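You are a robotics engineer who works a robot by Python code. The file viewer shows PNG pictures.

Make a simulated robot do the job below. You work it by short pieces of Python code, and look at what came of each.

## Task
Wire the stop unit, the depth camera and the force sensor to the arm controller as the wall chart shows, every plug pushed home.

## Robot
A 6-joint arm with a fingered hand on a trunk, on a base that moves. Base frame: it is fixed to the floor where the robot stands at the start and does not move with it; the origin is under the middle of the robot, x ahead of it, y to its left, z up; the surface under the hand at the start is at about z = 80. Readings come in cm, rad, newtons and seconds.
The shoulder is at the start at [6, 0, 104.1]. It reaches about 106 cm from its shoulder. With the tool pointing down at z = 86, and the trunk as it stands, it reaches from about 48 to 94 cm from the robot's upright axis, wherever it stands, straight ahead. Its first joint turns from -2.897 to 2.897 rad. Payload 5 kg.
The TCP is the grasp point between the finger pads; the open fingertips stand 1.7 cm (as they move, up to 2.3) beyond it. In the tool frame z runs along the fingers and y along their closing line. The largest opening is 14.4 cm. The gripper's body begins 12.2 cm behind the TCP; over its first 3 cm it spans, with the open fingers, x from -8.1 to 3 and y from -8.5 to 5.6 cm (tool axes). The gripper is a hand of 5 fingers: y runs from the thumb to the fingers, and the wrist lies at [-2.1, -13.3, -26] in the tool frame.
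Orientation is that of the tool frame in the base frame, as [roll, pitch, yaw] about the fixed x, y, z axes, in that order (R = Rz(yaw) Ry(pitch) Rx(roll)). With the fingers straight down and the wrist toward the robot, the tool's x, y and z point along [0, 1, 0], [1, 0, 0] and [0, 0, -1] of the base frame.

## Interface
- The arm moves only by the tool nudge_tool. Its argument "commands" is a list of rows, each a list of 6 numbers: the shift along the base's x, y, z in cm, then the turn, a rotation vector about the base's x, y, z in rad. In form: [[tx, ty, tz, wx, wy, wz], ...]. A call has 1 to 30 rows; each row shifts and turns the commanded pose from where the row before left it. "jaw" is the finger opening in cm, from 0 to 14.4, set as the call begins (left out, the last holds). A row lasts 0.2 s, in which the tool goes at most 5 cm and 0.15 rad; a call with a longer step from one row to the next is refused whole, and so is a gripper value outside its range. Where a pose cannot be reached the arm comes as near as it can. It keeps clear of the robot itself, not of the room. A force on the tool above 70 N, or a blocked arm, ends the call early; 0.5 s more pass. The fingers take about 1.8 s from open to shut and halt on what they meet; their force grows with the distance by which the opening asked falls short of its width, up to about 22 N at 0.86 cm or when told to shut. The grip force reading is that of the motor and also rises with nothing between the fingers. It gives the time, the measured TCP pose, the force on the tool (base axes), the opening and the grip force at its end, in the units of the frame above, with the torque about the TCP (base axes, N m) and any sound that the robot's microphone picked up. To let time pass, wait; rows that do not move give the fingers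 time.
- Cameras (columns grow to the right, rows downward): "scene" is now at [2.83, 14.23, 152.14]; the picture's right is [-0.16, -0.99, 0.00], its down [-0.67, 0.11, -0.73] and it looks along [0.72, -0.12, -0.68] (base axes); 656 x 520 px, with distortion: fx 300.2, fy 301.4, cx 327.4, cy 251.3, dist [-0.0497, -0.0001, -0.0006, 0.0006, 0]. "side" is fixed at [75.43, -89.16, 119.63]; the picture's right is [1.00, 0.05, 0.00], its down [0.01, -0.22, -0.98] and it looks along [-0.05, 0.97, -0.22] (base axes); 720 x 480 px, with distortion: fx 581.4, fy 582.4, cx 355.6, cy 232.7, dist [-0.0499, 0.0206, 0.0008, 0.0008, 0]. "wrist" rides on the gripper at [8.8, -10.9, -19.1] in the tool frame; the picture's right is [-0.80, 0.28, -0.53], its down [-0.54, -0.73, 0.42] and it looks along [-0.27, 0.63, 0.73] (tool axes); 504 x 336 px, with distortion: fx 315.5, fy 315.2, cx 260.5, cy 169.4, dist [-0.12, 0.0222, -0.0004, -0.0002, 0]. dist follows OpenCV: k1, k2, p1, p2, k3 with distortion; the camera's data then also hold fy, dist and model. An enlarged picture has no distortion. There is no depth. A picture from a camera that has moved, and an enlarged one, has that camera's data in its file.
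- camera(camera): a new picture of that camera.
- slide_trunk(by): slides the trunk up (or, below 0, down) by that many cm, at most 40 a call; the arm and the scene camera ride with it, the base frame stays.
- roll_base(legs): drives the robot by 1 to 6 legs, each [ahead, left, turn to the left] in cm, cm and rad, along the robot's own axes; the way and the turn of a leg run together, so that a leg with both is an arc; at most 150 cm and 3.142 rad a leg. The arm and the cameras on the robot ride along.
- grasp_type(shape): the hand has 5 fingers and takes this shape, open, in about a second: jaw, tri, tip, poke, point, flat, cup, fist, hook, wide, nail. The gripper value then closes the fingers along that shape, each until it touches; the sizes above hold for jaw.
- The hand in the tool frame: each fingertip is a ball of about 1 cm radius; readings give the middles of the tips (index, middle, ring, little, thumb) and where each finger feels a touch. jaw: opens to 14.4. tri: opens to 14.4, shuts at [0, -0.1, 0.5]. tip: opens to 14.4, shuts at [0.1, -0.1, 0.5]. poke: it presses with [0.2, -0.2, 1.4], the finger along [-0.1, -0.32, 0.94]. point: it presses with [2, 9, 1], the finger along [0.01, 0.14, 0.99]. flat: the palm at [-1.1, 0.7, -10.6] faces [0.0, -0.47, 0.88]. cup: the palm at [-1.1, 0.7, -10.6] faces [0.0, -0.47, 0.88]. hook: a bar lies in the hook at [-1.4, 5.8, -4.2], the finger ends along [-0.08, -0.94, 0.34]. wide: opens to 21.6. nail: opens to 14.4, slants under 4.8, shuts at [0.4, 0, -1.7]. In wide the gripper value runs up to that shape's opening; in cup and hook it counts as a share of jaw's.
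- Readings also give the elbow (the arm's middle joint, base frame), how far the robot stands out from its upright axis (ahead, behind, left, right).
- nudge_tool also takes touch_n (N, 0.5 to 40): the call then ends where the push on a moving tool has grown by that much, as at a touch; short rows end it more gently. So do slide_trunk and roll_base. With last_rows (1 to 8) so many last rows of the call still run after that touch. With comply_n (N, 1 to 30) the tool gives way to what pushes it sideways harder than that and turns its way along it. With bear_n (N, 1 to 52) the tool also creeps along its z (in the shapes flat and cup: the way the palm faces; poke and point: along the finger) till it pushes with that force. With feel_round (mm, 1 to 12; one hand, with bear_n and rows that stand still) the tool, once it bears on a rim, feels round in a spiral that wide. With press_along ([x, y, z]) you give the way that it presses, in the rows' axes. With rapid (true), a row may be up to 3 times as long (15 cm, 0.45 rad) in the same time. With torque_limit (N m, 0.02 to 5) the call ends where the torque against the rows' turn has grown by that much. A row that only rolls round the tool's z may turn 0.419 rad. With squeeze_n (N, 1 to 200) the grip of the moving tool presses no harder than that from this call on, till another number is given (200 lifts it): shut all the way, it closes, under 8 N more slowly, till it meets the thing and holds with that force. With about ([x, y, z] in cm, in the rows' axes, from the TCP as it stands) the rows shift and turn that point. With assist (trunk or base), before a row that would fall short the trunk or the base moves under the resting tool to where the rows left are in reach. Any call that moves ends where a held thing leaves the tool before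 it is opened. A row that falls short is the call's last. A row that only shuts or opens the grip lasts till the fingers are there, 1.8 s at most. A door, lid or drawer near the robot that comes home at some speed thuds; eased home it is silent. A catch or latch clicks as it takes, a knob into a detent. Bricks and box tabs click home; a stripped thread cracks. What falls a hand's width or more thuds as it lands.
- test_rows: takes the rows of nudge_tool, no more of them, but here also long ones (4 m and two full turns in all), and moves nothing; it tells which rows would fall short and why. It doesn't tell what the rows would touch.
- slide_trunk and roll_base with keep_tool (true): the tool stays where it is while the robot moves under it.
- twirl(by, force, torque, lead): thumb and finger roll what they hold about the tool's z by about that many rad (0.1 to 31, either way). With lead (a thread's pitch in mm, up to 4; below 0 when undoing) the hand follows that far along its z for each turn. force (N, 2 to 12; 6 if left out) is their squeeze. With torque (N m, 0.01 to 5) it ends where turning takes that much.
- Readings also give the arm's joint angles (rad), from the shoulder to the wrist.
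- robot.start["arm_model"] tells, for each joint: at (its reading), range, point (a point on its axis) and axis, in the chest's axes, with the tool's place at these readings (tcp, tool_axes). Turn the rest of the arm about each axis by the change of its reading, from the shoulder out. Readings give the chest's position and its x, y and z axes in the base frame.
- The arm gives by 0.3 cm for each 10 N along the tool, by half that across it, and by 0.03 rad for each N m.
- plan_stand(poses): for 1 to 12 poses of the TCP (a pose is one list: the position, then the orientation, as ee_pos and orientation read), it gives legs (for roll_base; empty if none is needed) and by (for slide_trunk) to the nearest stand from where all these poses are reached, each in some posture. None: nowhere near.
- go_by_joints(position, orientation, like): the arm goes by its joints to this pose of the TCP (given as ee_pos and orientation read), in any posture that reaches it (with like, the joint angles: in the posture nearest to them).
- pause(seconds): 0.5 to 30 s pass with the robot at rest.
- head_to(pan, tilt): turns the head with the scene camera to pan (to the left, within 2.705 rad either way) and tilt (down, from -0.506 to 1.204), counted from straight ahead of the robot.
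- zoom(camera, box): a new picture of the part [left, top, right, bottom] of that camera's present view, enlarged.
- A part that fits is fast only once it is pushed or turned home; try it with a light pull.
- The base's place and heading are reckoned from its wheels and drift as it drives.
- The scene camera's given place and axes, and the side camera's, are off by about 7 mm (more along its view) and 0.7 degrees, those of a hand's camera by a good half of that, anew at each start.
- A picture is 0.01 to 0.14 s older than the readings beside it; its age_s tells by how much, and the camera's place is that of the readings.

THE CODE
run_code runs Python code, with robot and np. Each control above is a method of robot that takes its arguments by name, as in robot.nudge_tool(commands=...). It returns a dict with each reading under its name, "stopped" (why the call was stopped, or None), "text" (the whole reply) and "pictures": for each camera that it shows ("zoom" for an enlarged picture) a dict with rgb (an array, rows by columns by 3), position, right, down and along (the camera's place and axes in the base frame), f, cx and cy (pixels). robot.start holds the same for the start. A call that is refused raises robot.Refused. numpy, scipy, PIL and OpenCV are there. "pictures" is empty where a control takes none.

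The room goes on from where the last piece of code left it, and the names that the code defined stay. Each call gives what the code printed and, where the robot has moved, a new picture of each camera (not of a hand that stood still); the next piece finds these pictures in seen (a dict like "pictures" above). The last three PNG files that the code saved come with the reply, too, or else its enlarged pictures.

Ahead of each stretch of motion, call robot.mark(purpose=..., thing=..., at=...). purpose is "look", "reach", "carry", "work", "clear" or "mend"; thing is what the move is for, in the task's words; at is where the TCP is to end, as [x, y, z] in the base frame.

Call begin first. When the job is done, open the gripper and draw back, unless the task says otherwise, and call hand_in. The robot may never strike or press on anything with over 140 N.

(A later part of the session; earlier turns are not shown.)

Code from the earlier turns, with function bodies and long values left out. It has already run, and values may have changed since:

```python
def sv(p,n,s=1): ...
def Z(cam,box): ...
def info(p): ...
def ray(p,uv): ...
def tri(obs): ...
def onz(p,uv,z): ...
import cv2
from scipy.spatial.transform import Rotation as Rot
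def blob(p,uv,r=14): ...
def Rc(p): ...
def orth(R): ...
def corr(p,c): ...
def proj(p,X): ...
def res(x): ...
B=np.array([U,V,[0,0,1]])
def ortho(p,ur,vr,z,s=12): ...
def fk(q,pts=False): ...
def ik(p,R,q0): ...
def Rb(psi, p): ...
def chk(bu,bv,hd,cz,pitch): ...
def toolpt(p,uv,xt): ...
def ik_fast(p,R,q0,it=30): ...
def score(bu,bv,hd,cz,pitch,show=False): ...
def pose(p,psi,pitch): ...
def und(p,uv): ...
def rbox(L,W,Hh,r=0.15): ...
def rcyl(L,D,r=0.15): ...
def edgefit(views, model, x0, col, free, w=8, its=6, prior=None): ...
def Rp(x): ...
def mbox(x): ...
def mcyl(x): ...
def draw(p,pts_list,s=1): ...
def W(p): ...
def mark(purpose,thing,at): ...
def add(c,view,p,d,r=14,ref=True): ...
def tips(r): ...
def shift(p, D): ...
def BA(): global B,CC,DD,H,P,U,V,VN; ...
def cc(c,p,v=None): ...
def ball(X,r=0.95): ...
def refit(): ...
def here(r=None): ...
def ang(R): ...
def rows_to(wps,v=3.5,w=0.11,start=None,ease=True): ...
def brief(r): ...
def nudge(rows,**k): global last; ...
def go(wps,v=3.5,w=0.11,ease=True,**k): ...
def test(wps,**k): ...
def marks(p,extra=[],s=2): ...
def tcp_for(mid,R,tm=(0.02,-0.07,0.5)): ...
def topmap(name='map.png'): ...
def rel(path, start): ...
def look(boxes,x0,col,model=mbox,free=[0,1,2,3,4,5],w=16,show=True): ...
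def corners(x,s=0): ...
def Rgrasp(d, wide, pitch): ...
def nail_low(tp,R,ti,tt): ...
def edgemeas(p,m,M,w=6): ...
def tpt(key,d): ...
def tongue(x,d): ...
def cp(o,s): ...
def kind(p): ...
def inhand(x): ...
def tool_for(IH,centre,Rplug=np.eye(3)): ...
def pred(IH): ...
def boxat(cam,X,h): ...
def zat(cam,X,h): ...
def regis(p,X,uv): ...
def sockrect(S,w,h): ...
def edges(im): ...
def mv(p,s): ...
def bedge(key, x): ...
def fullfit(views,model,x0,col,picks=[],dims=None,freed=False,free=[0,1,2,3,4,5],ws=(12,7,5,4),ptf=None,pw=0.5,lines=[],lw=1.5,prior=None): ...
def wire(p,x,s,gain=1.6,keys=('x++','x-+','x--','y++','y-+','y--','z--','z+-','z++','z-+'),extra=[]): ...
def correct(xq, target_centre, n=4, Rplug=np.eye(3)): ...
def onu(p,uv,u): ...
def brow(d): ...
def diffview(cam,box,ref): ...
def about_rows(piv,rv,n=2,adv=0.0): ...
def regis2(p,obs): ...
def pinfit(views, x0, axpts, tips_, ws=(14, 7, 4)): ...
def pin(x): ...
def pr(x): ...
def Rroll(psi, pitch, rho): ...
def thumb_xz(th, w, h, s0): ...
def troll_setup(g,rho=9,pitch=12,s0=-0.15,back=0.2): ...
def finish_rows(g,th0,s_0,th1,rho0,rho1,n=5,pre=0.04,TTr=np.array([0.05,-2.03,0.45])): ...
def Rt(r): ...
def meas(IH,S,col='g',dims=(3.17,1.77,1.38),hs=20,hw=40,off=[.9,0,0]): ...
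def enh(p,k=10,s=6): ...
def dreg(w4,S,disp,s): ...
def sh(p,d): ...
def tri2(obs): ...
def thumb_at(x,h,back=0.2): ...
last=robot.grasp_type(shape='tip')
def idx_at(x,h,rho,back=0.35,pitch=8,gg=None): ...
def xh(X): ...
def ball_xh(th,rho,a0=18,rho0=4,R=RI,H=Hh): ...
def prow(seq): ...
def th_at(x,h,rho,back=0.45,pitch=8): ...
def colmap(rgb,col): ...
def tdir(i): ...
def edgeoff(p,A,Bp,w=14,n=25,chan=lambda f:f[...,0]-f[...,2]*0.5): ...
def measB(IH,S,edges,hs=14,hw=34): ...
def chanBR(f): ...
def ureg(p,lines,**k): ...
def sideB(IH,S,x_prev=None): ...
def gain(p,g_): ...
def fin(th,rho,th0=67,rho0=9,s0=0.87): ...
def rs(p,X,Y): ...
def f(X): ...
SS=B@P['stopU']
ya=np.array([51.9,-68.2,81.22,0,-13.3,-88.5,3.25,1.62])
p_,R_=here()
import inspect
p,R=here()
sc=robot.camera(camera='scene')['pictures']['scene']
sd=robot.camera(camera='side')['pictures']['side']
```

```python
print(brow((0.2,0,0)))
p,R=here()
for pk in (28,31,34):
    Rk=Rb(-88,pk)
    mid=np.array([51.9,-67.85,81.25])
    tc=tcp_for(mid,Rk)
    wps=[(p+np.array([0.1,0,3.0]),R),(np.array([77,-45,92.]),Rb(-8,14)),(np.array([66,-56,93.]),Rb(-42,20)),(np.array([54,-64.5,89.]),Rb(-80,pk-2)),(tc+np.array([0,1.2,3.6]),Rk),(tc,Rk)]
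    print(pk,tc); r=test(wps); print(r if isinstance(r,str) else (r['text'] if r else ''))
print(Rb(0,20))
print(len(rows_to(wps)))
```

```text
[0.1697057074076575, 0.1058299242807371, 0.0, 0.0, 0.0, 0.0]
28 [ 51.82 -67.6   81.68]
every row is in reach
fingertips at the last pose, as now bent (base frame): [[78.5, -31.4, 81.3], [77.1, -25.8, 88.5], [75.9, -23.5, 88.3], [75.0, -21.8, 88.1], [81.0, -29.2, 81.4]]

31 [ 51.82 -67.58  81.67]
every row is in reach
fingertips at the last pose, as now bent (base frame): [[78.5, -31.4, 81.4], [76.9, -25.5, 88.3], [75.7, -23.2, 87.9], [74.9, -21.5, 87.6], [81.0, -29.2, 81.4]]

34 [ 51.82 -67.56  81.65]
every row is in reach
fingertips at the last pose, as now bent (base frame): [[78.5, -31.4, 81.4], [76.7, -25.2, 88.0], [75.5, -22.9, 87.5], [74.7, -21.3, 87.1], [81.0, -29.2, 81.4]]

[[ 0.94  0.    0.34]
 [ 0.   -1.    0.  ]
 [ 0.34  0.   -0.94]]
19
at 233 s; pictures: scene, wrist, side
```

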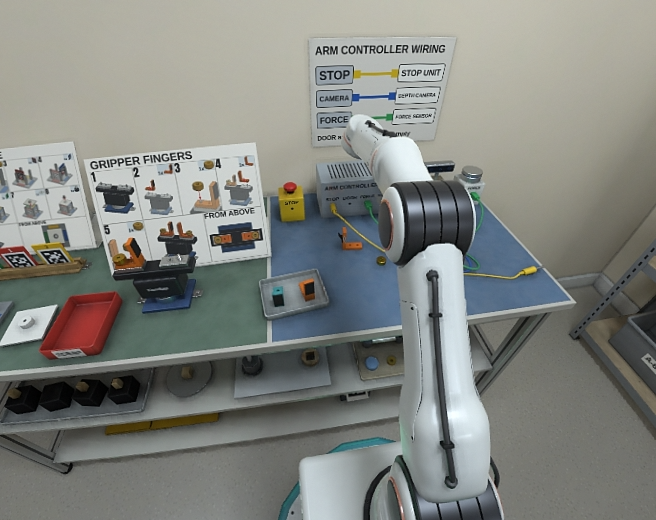

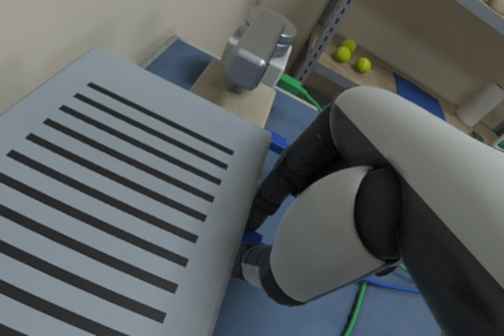

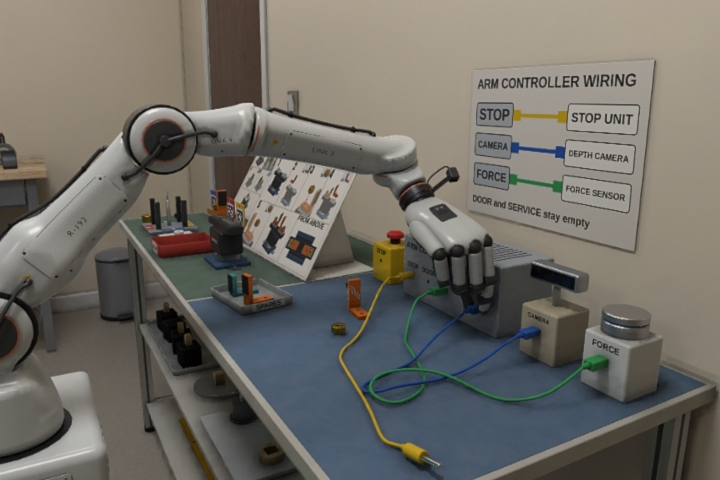

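```python
p,R=here()
pc=np.array([78.5,-43.6,91.])
mark('clear','blue plug in the CAMERA socket',pc)
rows=[brow((0.2,0,0)),[0]*6]
st=(p+np.array([0.2,0,0]),R)
rows+=rows_to([(p+np.array([0.0,0,3.0]),R),(pc,Rb(-5,14))],v=2.2,start=st)
rows=[list(map(float,r)) for r in rows]
print(np.round(rows,2))
r=nudge(rows,jaw=2.9)
print(last['stopped'], here()[0], ang(here()[1]), last['ft_force'])
Rk=Rb(-88,31); mid=np.array([51.9,-67.85,81.25]); tc=tcp_for(mid,Rk)
hov=tc+np.array([0,1.0,3.0])
if last['stopped'] is None:
    mark('reach','free yellow plug',tc)
    go([(np.array([66,-55,93.]),Rb(-42,21)),(np.array([54,-64.5,89.]),Rb(-80,29)),(hov,Rk)])
    print(last['stopped'], here()[0], ang(here()[1]), last['ft_force'])
```

```text
[[ 0.17  0.11  0.    0.    0.    0.  ]
 [ 0.    0.    0.    0.    0.    0.  ]
 [-0.01 -0.01  0.8   0.    0.    0.  ]
 [-0.07 -0.05  1.42  0.    0.    0.  ]
 [-0.25 -0.2   1.28  0.01  0.   -0.  ]
 [-0.91 -0.93  0.99  0.04  0.   -0.02]
 [-0.96 -1.    0.49  0.05  0.01 -0.02]
 [-0.46 -0.48  0.14  0.02  0.   -0.01]]
t 234.7 stop None | p [ 78.17 -43.58  91.05] ang [-5.09 14.04 -0.42] F [ 0.51 -0.32  0.7 ] w 2.86 gf 0.0
   tips [0.05, 2.55, 0.54] [0.04, -2.64, 0.4] q [0.11, 0.511, 0.0, 1.208, -1.103, 1.48, 1.372]
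   > joints allow a turn about the tool's z of: [0.698, -1.047]
None [ 78.17 -43.58  91.05] [-5.09 14.04 -0.42] [0.6, 0.0, 0.7]
t 238.4 stop None | p [ 51.93 -66.64  84.56] ang [-88.12  30.83   0.42] F [-1.15  0.24 -0.2 ] w 2.86 gf 0.0
   tips [0.05, 2.55, 0.54] [0.04, -2.64, 0.4] q [0.469, 0.571, 0.0, 1.365, -1.379, 2.014, 2.267]
   > joints allow a turn about the tool's z of: [1.047, -2.618]
None [ 51.93 -66.64  84.56] [-88.12  30.83   0.42] [-1.1, -0.4, -0.2]
at 238 s; pictures: scene, wrist, side
```

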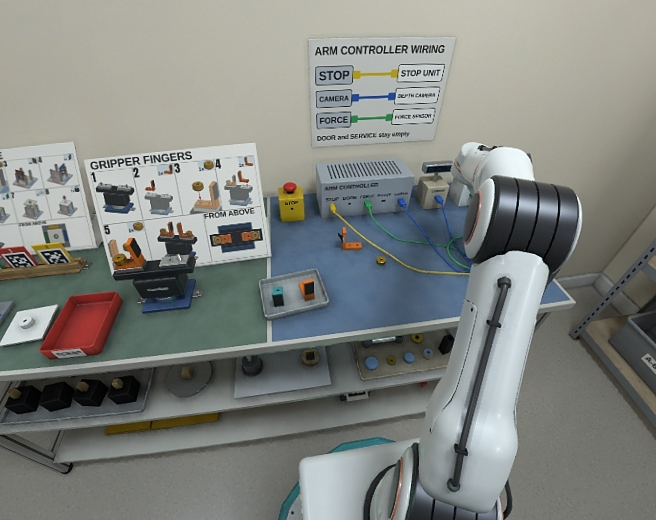

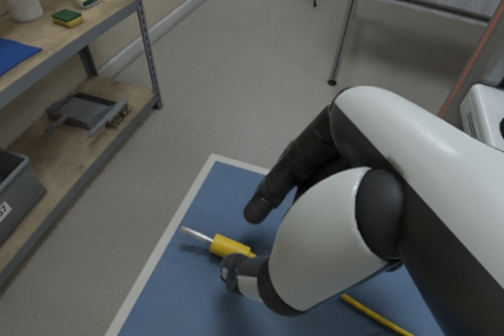

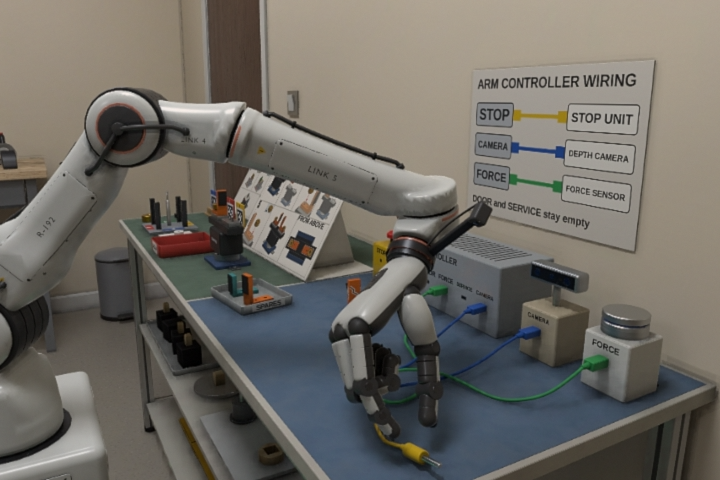

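```python
s1=zat('side',ya[:3]+np.array([0,0,0.8]),40); w1=zat('wrist',ya[:3],40)
s1c=cc('side',s1) ; w1c=cc('wrist',w1)
print(type(s1), s1['rgb'].shape, w1['rgb'].shape)
print(s1['position'],s1c['position'], w1['position'], w1c['position'])
print(tips(last))
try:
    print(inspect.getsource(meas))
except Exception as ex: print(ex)
import dis
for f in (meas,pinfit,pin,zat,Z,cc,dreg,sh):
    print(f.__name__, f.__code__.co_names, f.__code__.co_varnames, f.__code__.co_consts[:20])
```

```text
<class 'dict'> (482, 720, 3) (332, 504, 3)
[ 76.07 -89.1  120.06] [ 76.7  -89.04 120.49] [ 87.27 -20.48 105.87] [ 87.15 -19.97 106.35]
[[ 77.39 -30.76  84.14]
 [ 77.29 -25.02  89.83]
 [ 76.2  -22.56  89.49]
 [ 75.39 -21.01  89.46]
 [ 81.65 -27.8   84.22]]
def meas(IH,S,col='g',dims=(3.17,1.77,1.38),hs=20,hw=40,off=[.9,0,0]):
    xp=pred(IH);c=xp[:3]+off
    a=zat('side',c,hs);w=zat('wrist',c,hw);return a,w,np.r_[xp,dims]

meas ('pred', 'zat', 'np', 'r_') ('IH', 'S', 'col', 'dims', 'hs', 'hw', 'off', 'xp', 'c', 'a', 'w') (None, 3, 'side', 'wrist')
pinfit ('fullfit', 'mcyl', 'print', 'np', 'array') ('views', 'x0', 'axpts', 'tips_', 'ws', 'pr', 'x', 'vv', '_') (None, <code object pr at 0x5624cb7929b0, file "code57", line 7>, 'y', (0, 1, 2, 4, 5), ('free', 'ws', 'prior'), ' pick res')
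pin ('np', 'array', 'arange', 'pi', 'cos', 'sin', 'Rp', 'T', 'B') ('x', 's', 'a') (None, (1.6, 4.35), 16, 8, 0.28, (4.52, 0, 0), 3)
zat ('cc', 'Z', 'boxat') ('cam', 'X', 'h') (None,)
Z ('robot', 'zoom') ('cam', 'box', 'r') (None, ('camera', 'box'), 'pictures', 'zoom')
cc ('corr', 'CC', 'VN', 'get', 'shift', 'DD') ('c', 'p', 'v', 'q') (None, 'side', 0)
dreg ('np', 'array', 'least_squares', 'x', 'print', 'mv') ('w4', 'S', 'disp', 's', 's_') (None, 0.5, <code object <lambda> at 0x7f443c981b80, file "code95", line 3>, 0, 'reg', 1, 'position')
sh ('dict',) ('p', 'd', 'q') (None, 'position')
at 238 s; pictures: 735_zoom.png, 737_zoom.png
```

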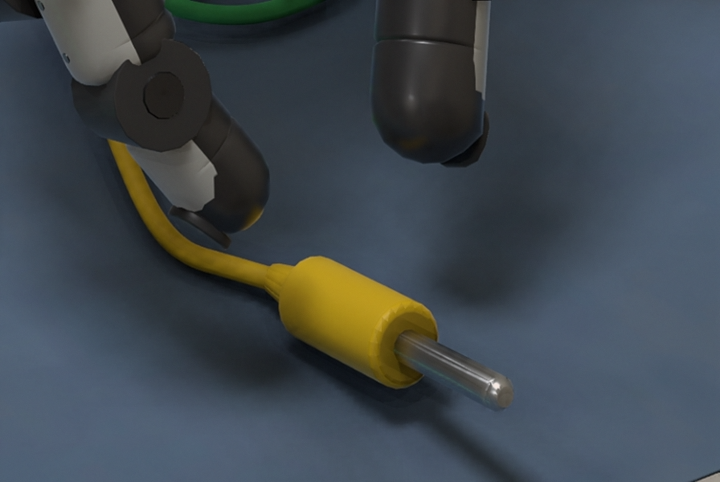

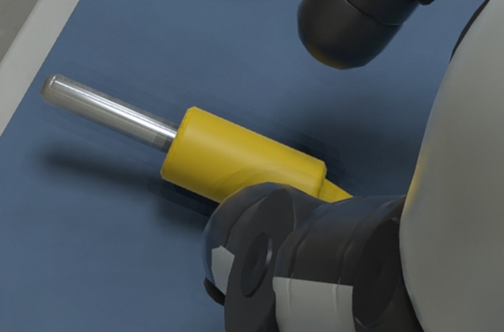

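```python
x,vv=pinfit([s1,w1],ya,[(0,np.array([410,347.])),(0,np.array([490,388.])),(1,np.array([170,137.])),(1,np.array([60,91.5]))],[(0,np.array([502,394.]),4.55),(1,np.array([43,85.]),4.6)])
T=tips(last)
a=draw(vv[0],[mcyl(x),pin(x),ball(T[0]),ball(T[4])],1); b=draw(vv[1],[mcyl(x),pin(x),ball(T[0]),ball(T[4])],2)
from PIL import Image
Image.fromarray(a).save('a.png'); Image.fromarray(b).save('b.png')
print(T@B.T)
```

```text
fit [ 52.05 -68.13  81.03   0.   -12.96 -88.62   3.25   1.62] sd [0.01 0.21 0.05 0.24 0.26] 
 shift [ 0.11  0.04 -0.    0.24  0.09  0.03] n [75, 69] med 0.11 
 pick res [-0.17 -0.28  0.06  3.08 13.02  6.72 17.31  4.61]
[[ 49.39 -67.05  84.14]
 [ 52.34 -62.13  89.83]
 [ 52.72 -59.47  89.49]
 [ 52.86 -57.72  89.46]
 [ 54.58 -66.8   84.22]]
at 238 s; pictures: a.png, b.png
```

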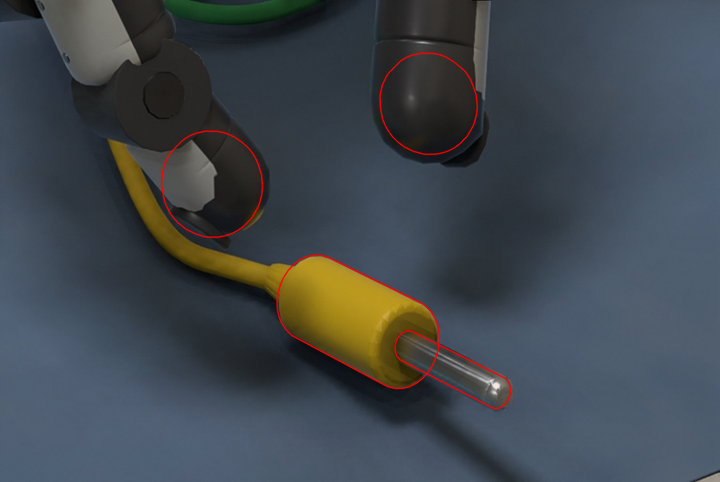

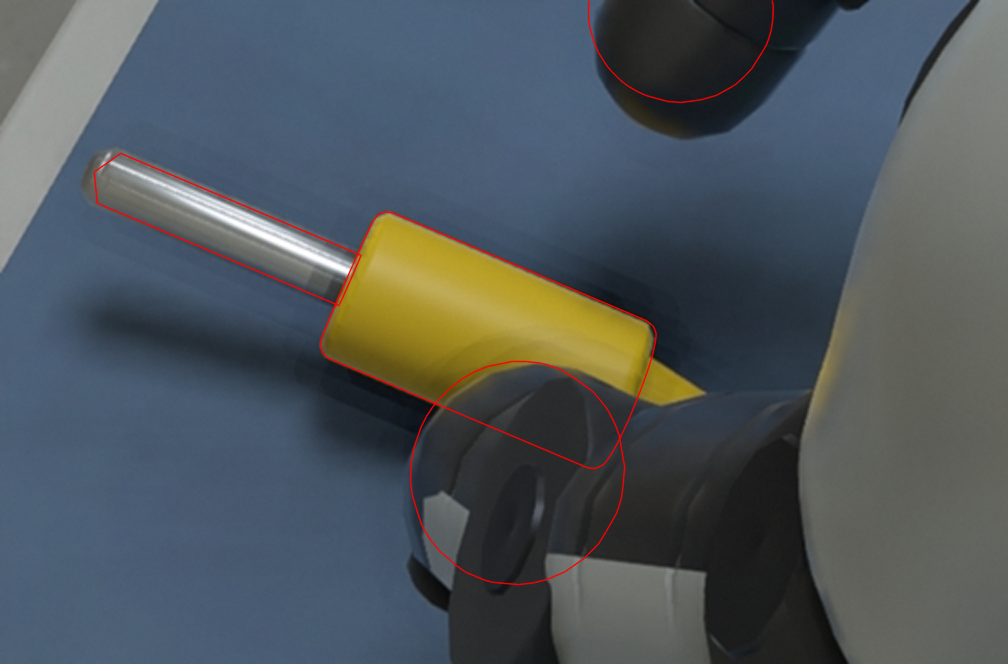

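```python
x0=ya.copy(); x0[2]=81.2
x2,vv2,_=fullfit([s1,w1],mcyl,x0,'y',free=[0,1,4,5])
d=Rp(x2)[:,0]
mid=x2[:3]-0.3*d; mid[2]=81.33
Rk=Rb(-88.5,31); tc=tcp_for(mid,Rk); print(mid,tc)
p,R=here()
dd=tc-p
mark('reach','free yellow plug',tc)
rv=Rot.from_matrix(Rk@R.T).as_rotvec()
wv=[.35,.35,.2,.1]; wz=[.25,.33,.27,.15]
rows=[np.r_[np.array([dd[0]*a,dd[1]*a,dd[2]*b])@B,(rv*a)@B] for a,b in zip(wv,wz)]
r=nudge(rows,touch_n=4)
print(tips(last)@B.T)
```

```text
fit [ 51.86 -68.21  81.2    0.   -13.09 -88.84   3.25   1.62] sd [0.04 0.05 0.27 0.27] 
 shift [ 0.01 -0.   -0.01  0.22 -0.18  0.01] n [77, 76] med 0.16 
[ 51.86 -67.92  81.33] [ 51.78 -67.65  81.75]
t 240.0 stop None | p [ 51.97 -67.73  81.81] ang [-88.59  30.94  -0.23] F [ 0.84 -0.17 -0.3 ] w 2.85 gf 0.1
   tips [0.05, 2.55, 0.54] [-0.01, -2.48, 0.39] q [0.487, 0.602, 0.0, 1.381, -1.335, 1.937, 2.337]
   > joints allow a turn about the tool's z of: [1.047, -2.618]
[[ 49.43 -68.11  81.36]
 [ 52.36 -63.21  87.07]
 [ 52.77 -60.55  86.73]
 [ 52.91 -58.8   86.7 ]
 [ 54.46 -67.86  81.48]]
at 240 s; pictures: scene, wrist, side
```

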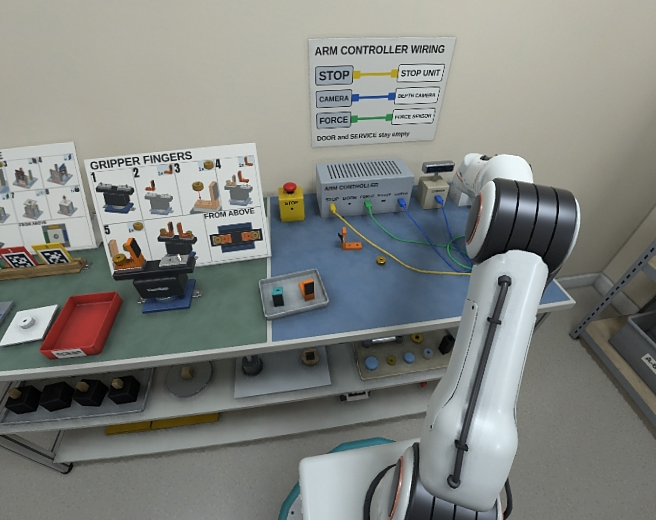

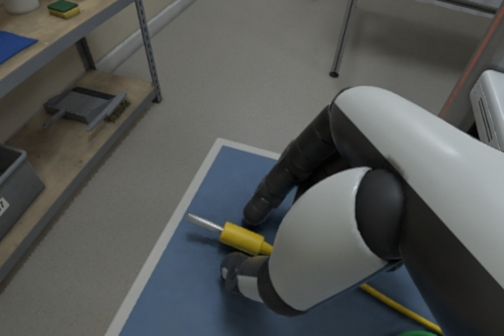

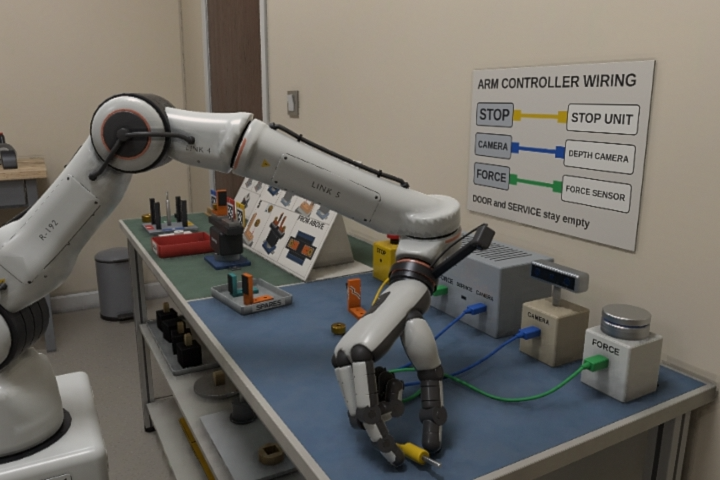

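```python
s2=zat('side',x2[:3]+np.array([0,0,0.5]),30); w2=zat('wrist',x2[:3],40)
T=tips(last)
Image.fromarray(draw(gain(s2,1.5),[mcyl(x2),ball(T[0]),ball(T[4])],1)).save('a.png'); Image.fromarray(draw(gain(w2,1.5),[mcyl(x2),ball(T[0]),ball(T[4])],2)).save('b.png')
print(last['text'])
```

```text
t: 240.0
ee_pos: [79.94, -29.97, 81.81]
orientation: [-3.137, -0.54, -0.991]
ft_force: [0.8, 0.3, -0.3]
moment: [0.01, 0.03, 0.0]
gripper_width: 2.85
grasp_force: 0.1
shape: tip
fingertips: [[0.05, 2.55, 0.54], [-1.16, -0.52, -6.83], [-3.61, -0.99, -7.9], [-5.12, -1.18, -8.77], [-0.01, -2.48, 0.39]]
joint angles: [0.487, 0.602, 0.0, 1.381, -1.335, 1.937, 2.337]
elbow: [43.01, -13.08, 116.1]
joints allow a turn about the tool's z of: [1.047, -2.618]
trunk travel left (down, up): [-30.1, 28.9]
robot x, y, heading: [14.91, -17.94, 0.553]
stands out: [67.9, 31.9, 31.9, 46.5]
chest position: [15.15, -17.76, 89.18]
chest axes: [[0.8472, 0.5312, -0.0011], [-0.5312, 0.8472, 0.0006], [0.0013, 0.0001, 1.0]]
head pan, tilt: [-0.159, 0.75]
at 240 s; pictures: a.png, b.png
```

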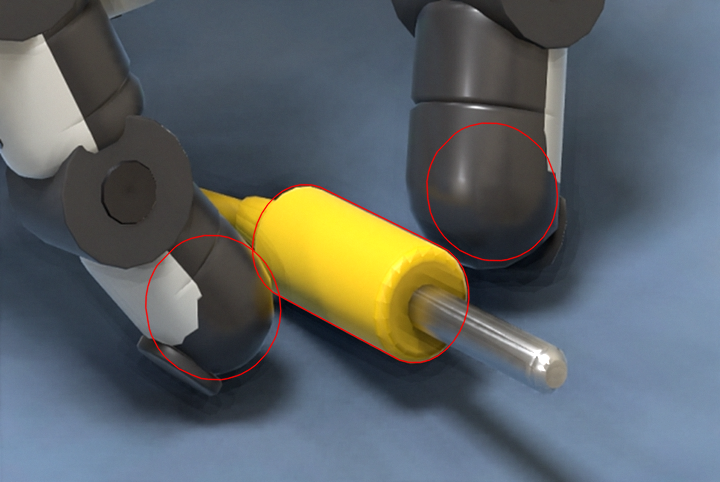

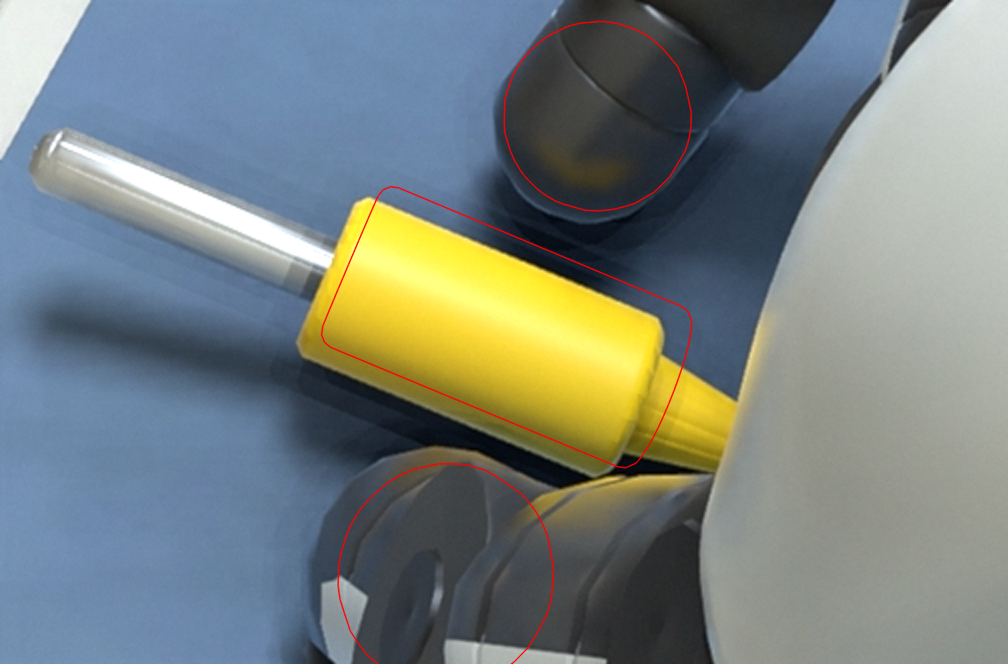

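```python
mark('reach','free yellow plug',here()[0])
r=nudge([brow((-0.03,0,-0.08)),[0]*6,[0]*6],jaw=0,squeeze_n=18)
print(last['text'])
s3=zat('side',x2[:3]+np.array([0,0,0.5]),30); w3=zat('wrist',x2[:3],40)
x3,vv3,_=fullfit([s3,w3],mcyl,x2,'y',free=[0,1,2,4,5])
T=tips(last); print(T@B.T)
Image.fromarray(draw(gain(vv3[0],1.5),[mcyl(x3),pin(x3),ball(T[0]),ball(T[4])],1)).save('a.png'); Image.fromarray(draw(gain(vv3[1],1.5),[mcyl(x3),pin(x3),ball(T[0]),ball(T[4])],2)).save('b.png')
IH=inhand(x3)
```

```text
t 241.9 stop None | p [ 51.84 -67.75  81.89] ang [-88.56  30.94  -0.37] F [-1.29  0.57  1.1 ] w 1.36 gf 8.2
   tips [0.11, 1.55, 0.48] [0.0, -1.73, 0.49] q [0.487, 0.6, 0.0, 1.384, -1.335, 1.936, 2.339]
   > mean force: [0.0, -0.16, 0.09]
   > touch: [[0.12, 0.63, 0.7], -, -, -, [0.05, -0.92, 0.6]]
   > joints allow a turn about the tool's z of: [1.047, -2.618]
t: 241.9
ee_pos: [79.84, -30.06, 81.89]
orientation: [-3.134, -0.54, -0.992]
ft_force: [-1.4, -0.2, 1.1]
mean force: [0.0, -0.16, 0.09]
moment: [0.05, 0.0, 0.01]
gripper_width: 1.36
grasp_force: 8.2
shape: tip
fingertips: [[0.11, 1.55, 0.48], [-1.12, -0.46, -7.91], [-3.55, -0.89, -8.98], [-5.12, -1.02, -9.73], [0.0, -1.73, 0.49]]
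touch: [[0.12, 0.63, 0.7], -, -, -, [0.05, -0.92, 0.6]]
joint angles: [0.487, 0.6, 0.0, 1.384, -1.335, 1.936, 2.339]
elbow: [43.24, -12.97, 115.92]
joints allow a turn about the tool's z of: [1.047, -2.618]
trunk travel left (down, up): [-30.1, 28.9]
robot x, y, heading: [14.91, -17.94, 0.553]
stands out: [67.8, 31.9, 31.9, 46.6]
chest position: [15.15, -17.76, 89.18]
chest axes: [[0.8472, 0.5312, -0.0011], [-0.5312, 0.8472, 0.0006], [0.0012, 0.0001, 1.0]]
head pan, tilt: [-0.159, 0.75]
fit [ 51.87 -68.11  81.26   0.   -17.2  -86.66   3.25   1.62] sd [0.09 0.12 0.1  0.4  0.55] 
 shift [ 0.01  0.   -0.    0.2  -0.06 -0.  ] n [37, 52] med 0.24 
[[ 50.3  -68.13  81.52]
 [ 52.13 -62.72  88.1 ]
 [ 52.5  -60.07  87.77]
 [ 52.59 -58.34  87.61]
 [ 53.58 -67.96  81.48]]
in tool [-0.02 -0.02  0.73] [-179.32  -13.73   -1.98]
at 242 s; pictures: scene, wrist, side, a.png, b.png
```

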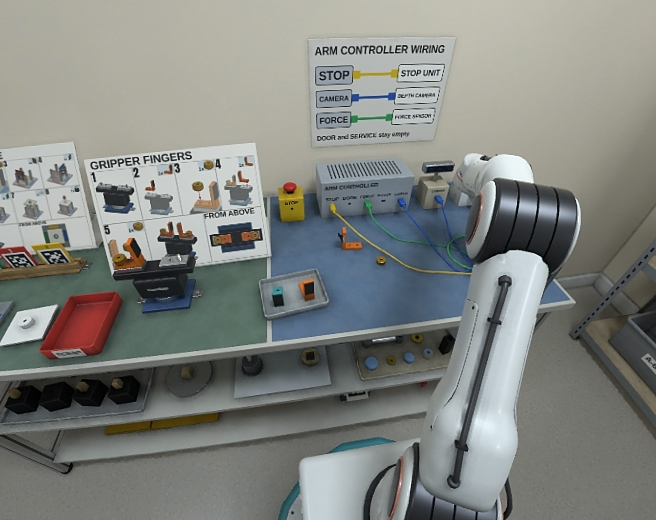

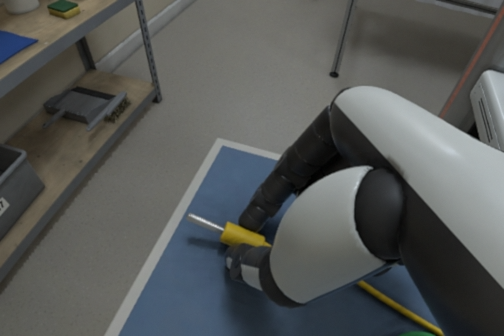

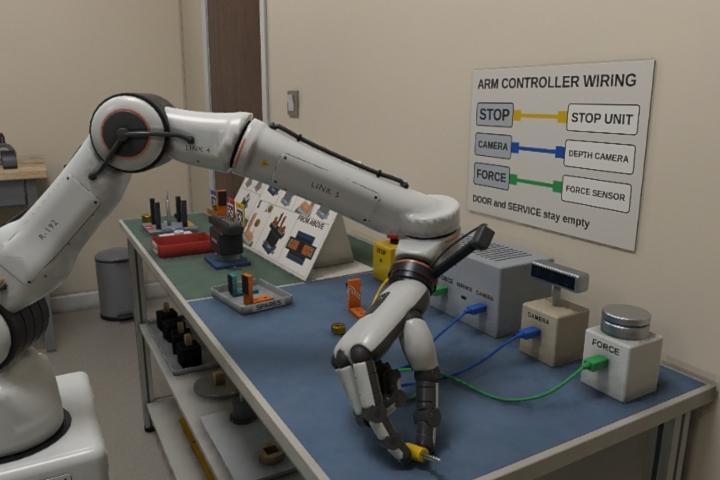

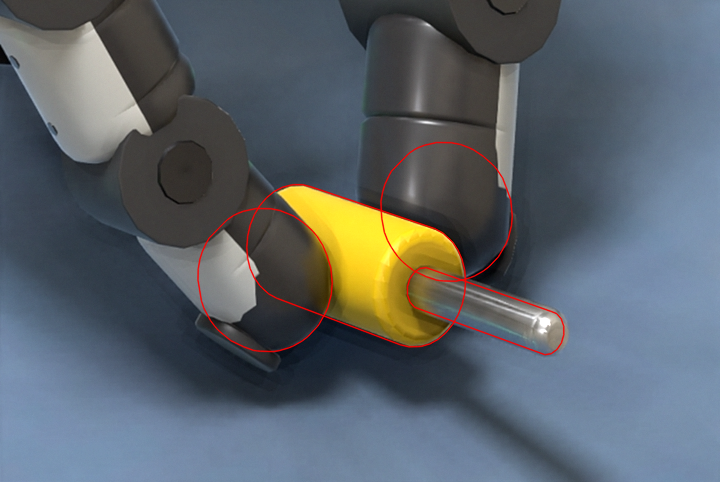

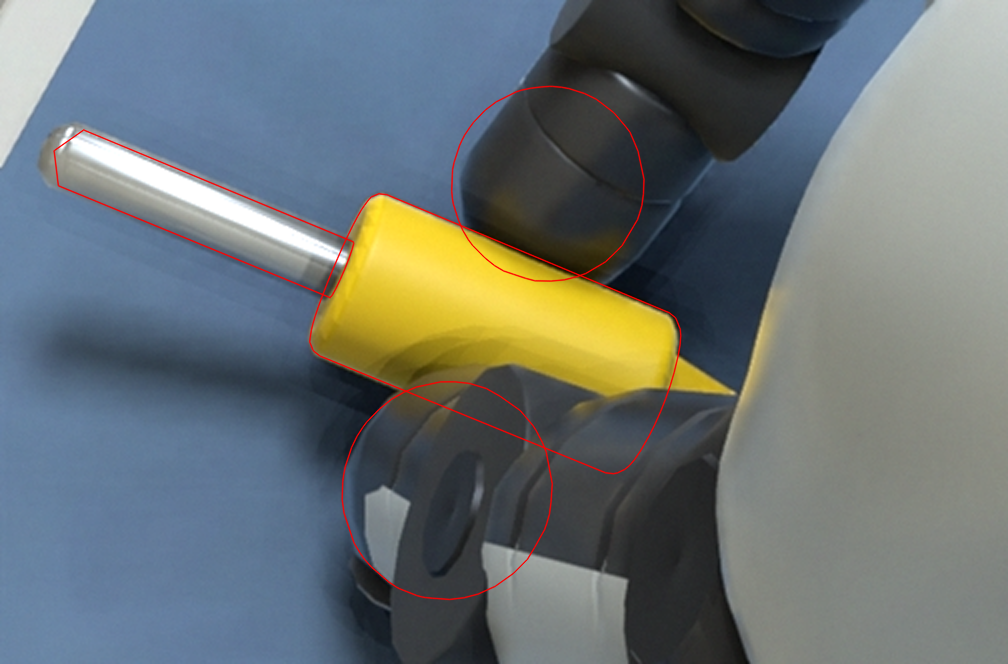

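```python
topmap()
zc=Z('scene',[300,180,480,300]); sv(zc,'a.png',2)
try:
    import numba; print('numba')
except Exception as ex: print(ex)
import shutil; print(shutil.which('gcc'),shutil.which('cc'))
```

```text
No module named 'numba'
None None
at 242 s; pictures: map.png, a.png
```

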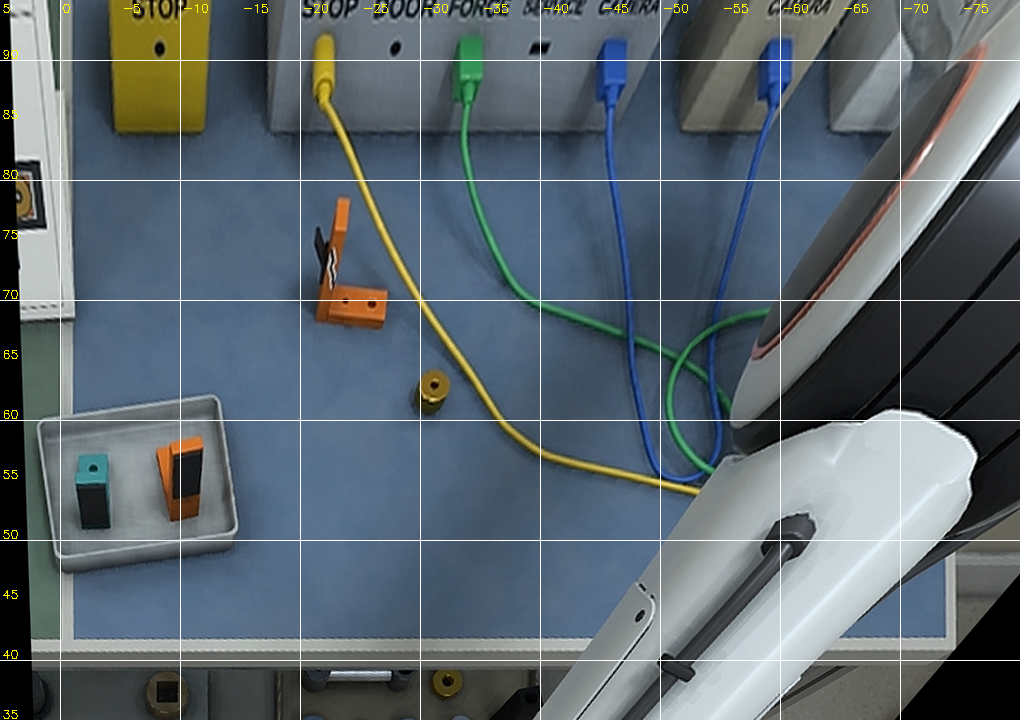

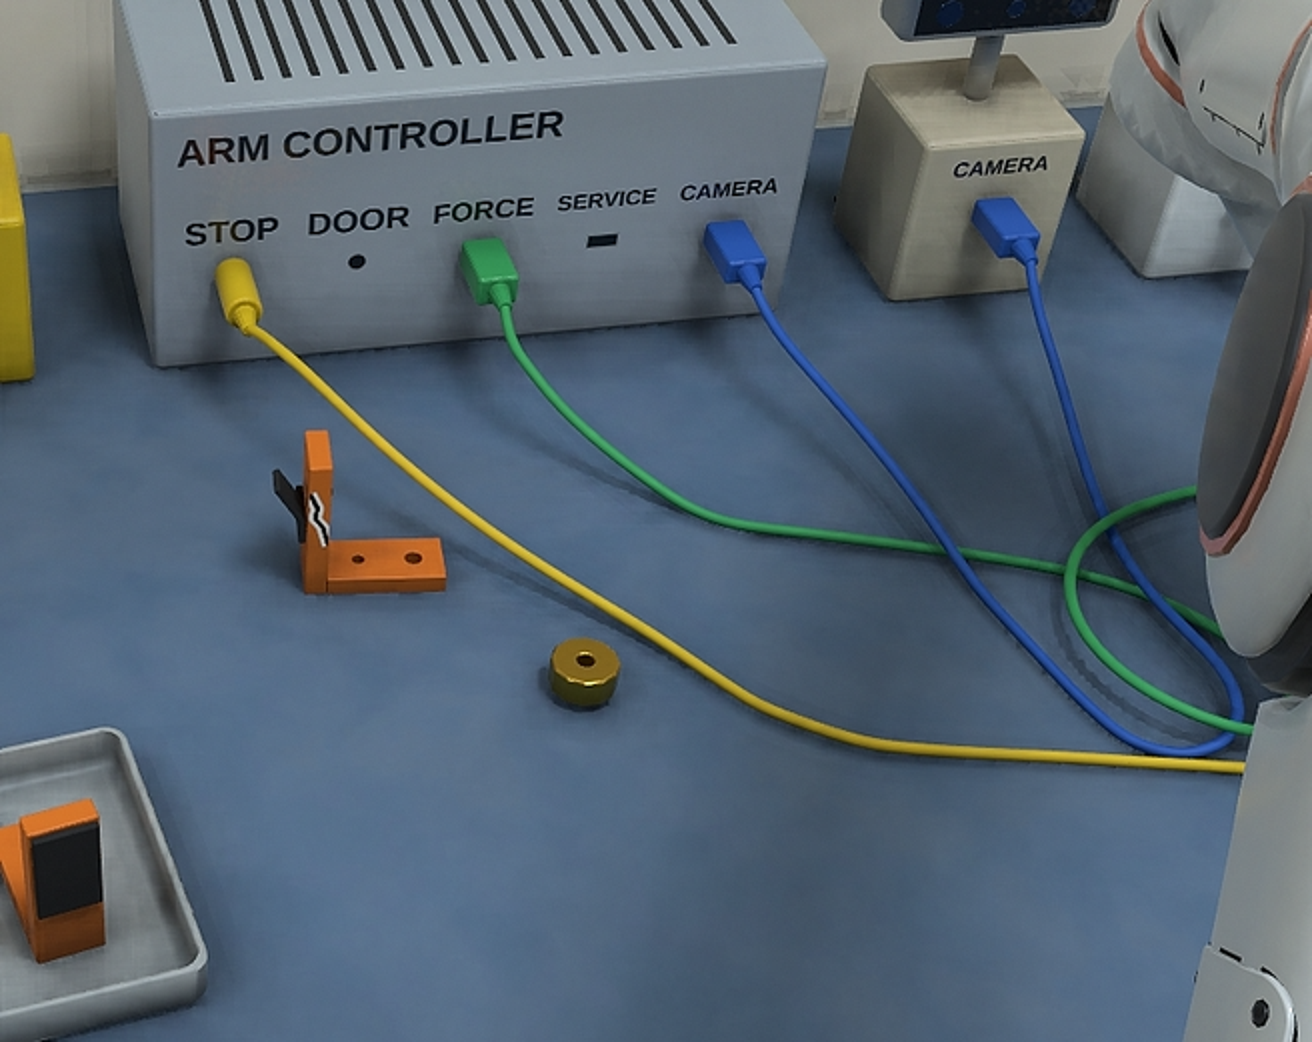

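```python
import time
from scipy.interpolate import PchipInterpolator
def segseg(p1,d1,p2,d2):
    r=p1-p2;a=(d1*d1).sum(-1);e_=(d2*d2).sum(-1)+1e-9;f=(d2*r).sum(-1);c=(d1*r).sum(-1);b=(d1*d2).sum(-1)
    den=a*e_-b*b;s=np.clip((b*f-c*e_)/(den+1e-9),0,1);t=np.clip((b*s+f)/e_,0,1);s=np.clip((b*t-c)/a,0,1)
    return s,t,r+d1*s[...,None]-d2*t[...,None]
def poly(P,r,tag): return [(P[i],P[i+1],r,tag) for i in range(len(P)-1)]
OB=[((68.5,-21.7,80),(68.5,-21.7,85.6),.5,0),((69.9,-21.7,80),(69.9,-21.7,85.6),.5,0),((69.2,-21.4,82),(69.2,-20.4,85),.6,0),
    ((68.5,-22,80.45),(68.5,-26.7,80.45),.5,0),((69.9,-22,80.45),(69.9,-26.7,80.45),.5,0),((68.5,-26.7,80.45),(69.9,-26.7,80.45),.5,0),
    ((61.58,-30.66,79),(61.58,-30.66,80.9),1.2,1),((84,-20.84,85.05),(81.3,-20.84,85.05),.8,2),((84,-31.8,85.05),(81.3,-31.8,85.05),.9,2),((84,-42.8,85.05),(81.3,-42.8,85.05),.9,2)]
OB+=poly([(80,-31.8,85),(74,-34,82),(70,-38,80.3),(65,-51,80.3),(60,-56,80.3)],.24,2)+poly([(80,-42.8,85),(72,-45,82.5),(65,-47.5,81),(57,-49.3,80.4),(55.3,-52,80.3),(57,-54.7,80.5),(66,-54,81),(80,-55.3,85)],.22,2)+poly([(56,-55,80.6),(58,-51,81.5),(62,-49.5,82.3),(66,-53,82.3),(68,-60,81)],.24,2)
OP=np.array([o[0] for o in OB],float);OD=np.array([o[1] for o in OB],float)-OP;OR=np.array([o[2] for o in OB]);OT=np.array([o[3] for o in OB])
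def crs(a,b): return np.stack([a[...,1]*b[...,2]-a[...,2]*b[...,1],a[...,2]*b[...,0]-a[...,0]*b[...,2],a[...,0]*b[...,1]-a[...,1]*b[...,0]],-1)
def twist_exact(T,Rend):
    m=np.tile([0,0,1.],(len(T),1))
    for i in range(T.shape[1]-1):
        a,b=T[:,i],T[:,i+1];m=m-((m*b).sum(-1)/(1+(a*b).sum(-1)+1e-9))[:,None]*(a+b)
    n=Rend[:,:,2];return np.arctan2((crs(m,n)*T[:,-1]).sum(-1),(m*n).sum(-1))
def plugR(psi,pit,roll): return Rot.from_euler('ZYX',np.c_[psi,-np.asarray(pit),roll],degrees=True).as_matrix()
rear0=x3[:3]-2.7*Rp(x3)[:,0]
C0=np.array([(79.7,-20.84,85.05),(75,-24.3,83),(70,-28.8,81.6),(65,-33.2,80.7),(60,-36.8,80.3),(57.2,-40,80.3),(55.7,-46,80.3),(54,-53,80.3),(52,-60,80.3),(51.2,-63,80.3),rear0])
sl=np.r_[0,np.cumsum(np.linalg.norm(np.diff(C0,axis=0),axis=1))];print('length',sl[-1])
def simulate(paths,Lg,GJ,mu,T=8.,N=20,tw0=0.,X0=None,pre=0.7,nrec=40,kend=0.5):
    K=len(paths);Lg=np.array(Lg,float);GJ=np.array(GJ,float);mu=np.array(mu,float)[:,None]
    L=sl[-1];ds=L/N;X=np.tile(PchipInterpolator(sl,C0)(np.linspace(0,L,N+1)),(K,1,1)) if X0 is None else np.tile(X0,(K,1,1));V=np.zeros_like(X)
    EI=Lg**3/ds;kb=np.ones((K,N+1))*(EI/ds)[:,None];kb[:,[0,-1]]*=kend;kt=GJ*EI/L
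    dt=.04;tu=1/np.sqrt(981);ns=int((T+pre+.5)/tu/dt);tt=np.clip((np.arange(ns)*dt*tu-pre)/T,0,1)
    PE=[];RE=[]
    for P in paths:
        P=np.array(P,float);sg=np.r_[0,np.cumsum(np.maximum(np.linalg.norm(np.diff(P[:,:3],axis=0),axis=1),np.abs(np.diff(P[:,3]))/2))];Q=PchipInterpolator(sg/sg[-1],P)(tt)
        R_=plugR(Q[:,3],Q[:,4],Q[:,5]);PE.append(Q[:,:3]-2.7*R_[:,:,0]);RE.append(R_)
    PE=np.array(PE);RE=np.array(RE);I,J=np.triu_indices(N,3);th=None;rec=[];mom=np.zeros((K,ns,3));t0=np.tile([-1.,0,0],(K,1,1))
    for it in range(ns):
        X[:,-1]=PE[:,it];E=np.diff(X,axis=1);l=np.sqrt((E*E).sum(-1));t=E/l[...,None];TT=np.concatenate([t0,t,RE[:,it,None,:,0]],1)
        a,b=TT[:,:-1],TT[:,1:];c=np.clip((a*b).sum(-1),-.999,.999999);an=np.arccos(c);g=(kb*an/np.sqrt(1-c*c))[...,None]
        Gt=g[:,:-1]*(-a[:,:-1])+g[:,1:]*(-b[:,1:]);Gt-=t*(Gt*t).sum(-1)[...,None]
        kap=2*crs(a,b)/(1+c)[...,None];Gw=(kap[:,:-1]+kap[:,1:])/2
        if it%4==0:
            w=twist_exact(TT,RE[:,it])
            if th is None: off=tw0-w;th=w+off
            else: th=th+(w+off-th+np.pi)%(2*np.pi)-np.pi
        dE=np.diff(V,axis=1)
        G=(Gt+(kt*th)[:,None,None]*Gw)/l[...,None]+t*(300*(l-ds)+2*(dE*t).sum(-1))[...,None]
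        F=np.zeros_like(X);F[:,:-1]+=G;F[:,1:]-=G;F[...,2]-=1
        d2=np.diff(V,2,axis=1)*.15;F[:,:-2]-=d2;F[:,1:-1]+=2*d2;F[:,2:]-=d2
        if it%12==0:
            M=X[:,:-1]+E/2;k1,p1=np.nonzero(np.linalg.norm(M[:,I]-M[:,J],axis=-1)<ds+1.2);i1,j1=I[p1],J[p1]
            _,_,D=segseg(X[:,:-1,None],E[:,:,None],OP,OD);k2,i2,o2=np.nonzero(np.linalg.norm(D,axis=-1)<OR+1.0)
        def con(D,R_,vr):
            d=np.sqrt((D*D).sum(-1))+1e-9;n=D/d[:,None];fn=np.maximum(R_-d,0)*120;vn=(vr*n).sum(-1);vt=vr-vn[:,None]*n;sv_=np.sqrt((vt*vt).sum(-1))+1e-9
            return n*(fn*np.clip(1-vn,0,2))[:,None]-vt*(np.minimum(.5*fn/sv_,8))[:,None]
        if len(k1):
            s,u,D=segseg(X[k1,i1],E[k1,i1],X[k1,j1],E[k1,j1]);s=s[:,None];u=u[:,None];f=con(D,.55,V[k1,i1]+s*dE[k1,i1]-V[k1,j1]-u*dE[k1,j1])
            np.add.at(F,(k1,i1),f*(1-s));np.add.at(F,(k1,i1+1),f*s);np.add.at(F,(k1,j1),-f*(1-u));np.add.at(F,(k1,j1+1),-f*u)
        if len(k2):
            s,u,D=segseg(X[k2,i2],E[k2,i2],OP[o2],OD[o2]);s=s[:,None];f=con(D,OR[o2]+.25,V[k2,i2]+s*dE[k2,i2])
            np.add.at(F,(k2,i2),f*(1-s));np.add.at(F,(k2,i2+1),f*s)
            h=(X[k2,i2]+s*E[k2,i2])[:,2]-80.06;fh=np.hypot(f[:,0],f[:,1])*ds
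            np.add.at(mom[:,it,0],k2,fh*h*(OT[o2]==0));np.add.at(mom[:,it,1],k2,fh*(OT[o2]==0));np.add.at(mom[:,it,2],k2,fh*(OT[o2]==1))
        F[...,0]-=100*np.maximum(X[...,0]-83.7,0)
        V+=dt*(F-.08*V);zn=X[...,2]+dt*V[...,2];jn=np.maximum(80.3-zn,0)/dt;V[...,2]+=jn
        vt=np.hypot(V[...,0],V[...,1])+1e-12;V[...,:2]*=np.maximum(1-mu*jn/vt,0)[...,None];V[:,0]=0;V[:,-1]=0;X+=dt*V
        if it%(ns//nrec)==0 or it==ns-1: rec.append((X.copy(),th.copy(),tt[it]))
    from scipy.ndimage import uniform_filter1d
    return rec,uniform_filter1d(mom,40,axis=1)
def plotsim(rec,ks,name,labels=None,cols=3,s=7,every=4):
    ims=[]
    for k in ks:
        im=np.full((int(45*s),int(72*s),3),255,np.uint8);f=lambda p:(int((0-p[1])*s*16),int((88-p[0])*s*16))
        for o in OB: cv2.line(im,f(o[0]),f(o[1]),[(255,120,0),(160,130,0),(170,200,170)][o[3]],max(1,int(2*o[2]*s)),cv2.LINE_AA,4)
        idx=list(range(3,len(rec)-1,every))+[len(rec)-1]
        for n_,i in enumerate(idx):
            X=rec[i][0][k];fin=i==len(rec)-1
            for a,b in zip(X,X[1:]):
                h=np.clip(((a[2]+b[2])/2-80.3)/8,0,1);cv2.line(im,f(a),f(b),(int(255*h),0,int(255*(1-h))),3 if fin else 1,cv2.LINE_AA,4)
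        cv2.putText(im,str(labels[k] if labels else k),(4,im.shape[0]-6),0,.45,(0,0,0),1);ims.append(im)
    while len(ims)%cols: ims.append(np.full_like(ims[0],255))
    Image.fromarray(np.vstack([np.hstack(ims[i:i+cols]) for i in range(0,len(ims),cols)])).save(name)
P0=(*x3[:3],-87,17,0)
END=[(78.0,-8.34,85.05,0,0,25),(82.3,-8.34,85.05,0,0,25)]
pB=[P0,(53,-66,88,-80,12,0),(64,-55,98,-30,0,0),(75,-41,96,20,0,0),(77.5,-24,92,45,0,10),(77.5,-12,87,25,0,22)]+END
pA=[P0,(52,-66,87,-82,12,0),(52,-48,92,-40,0,0),(56,-28,90,10,0,0),(64,-14,86,25,0,10),(73,-9,85,8,0,22)]+END
t0_=time.time()
par=[(4.5,.5,.8),(6,.5,.8),(8,.5,.8)]
rec,mom=simulate([pB]*3+[pA]*3,*zip(*(par*2)),T=6)
print(time.time()-t0_);print(mom.max(1).round(1),mom[:,-1].round(1),np.degrees(rec[-1][1]))
plotsim(rec,range(6),'a.png')
```

```text
length 56.5697196273972
7.019182205200195
[[ 0.   0.   0. ]
 [ 3.8 16.   0. ]
 [12.8 10.  17.2]
 [ 0.   0.  48.9]
 [ 0.   0.  53.6]
 [ 5.8 12.1 75.3]] [[ 0.   0.   0. ]
 [ 3.8 15.7  0. ]
 [12.8 10.  -0. ]
 [ 0.   0.  46.3]
 [ 0.   0.  50.1]
 [-0.   0.  72.3]] [ -5.99  -0.23  20.93 364.28 366.82 372.54]
at 242 s; pictures: a.png
```

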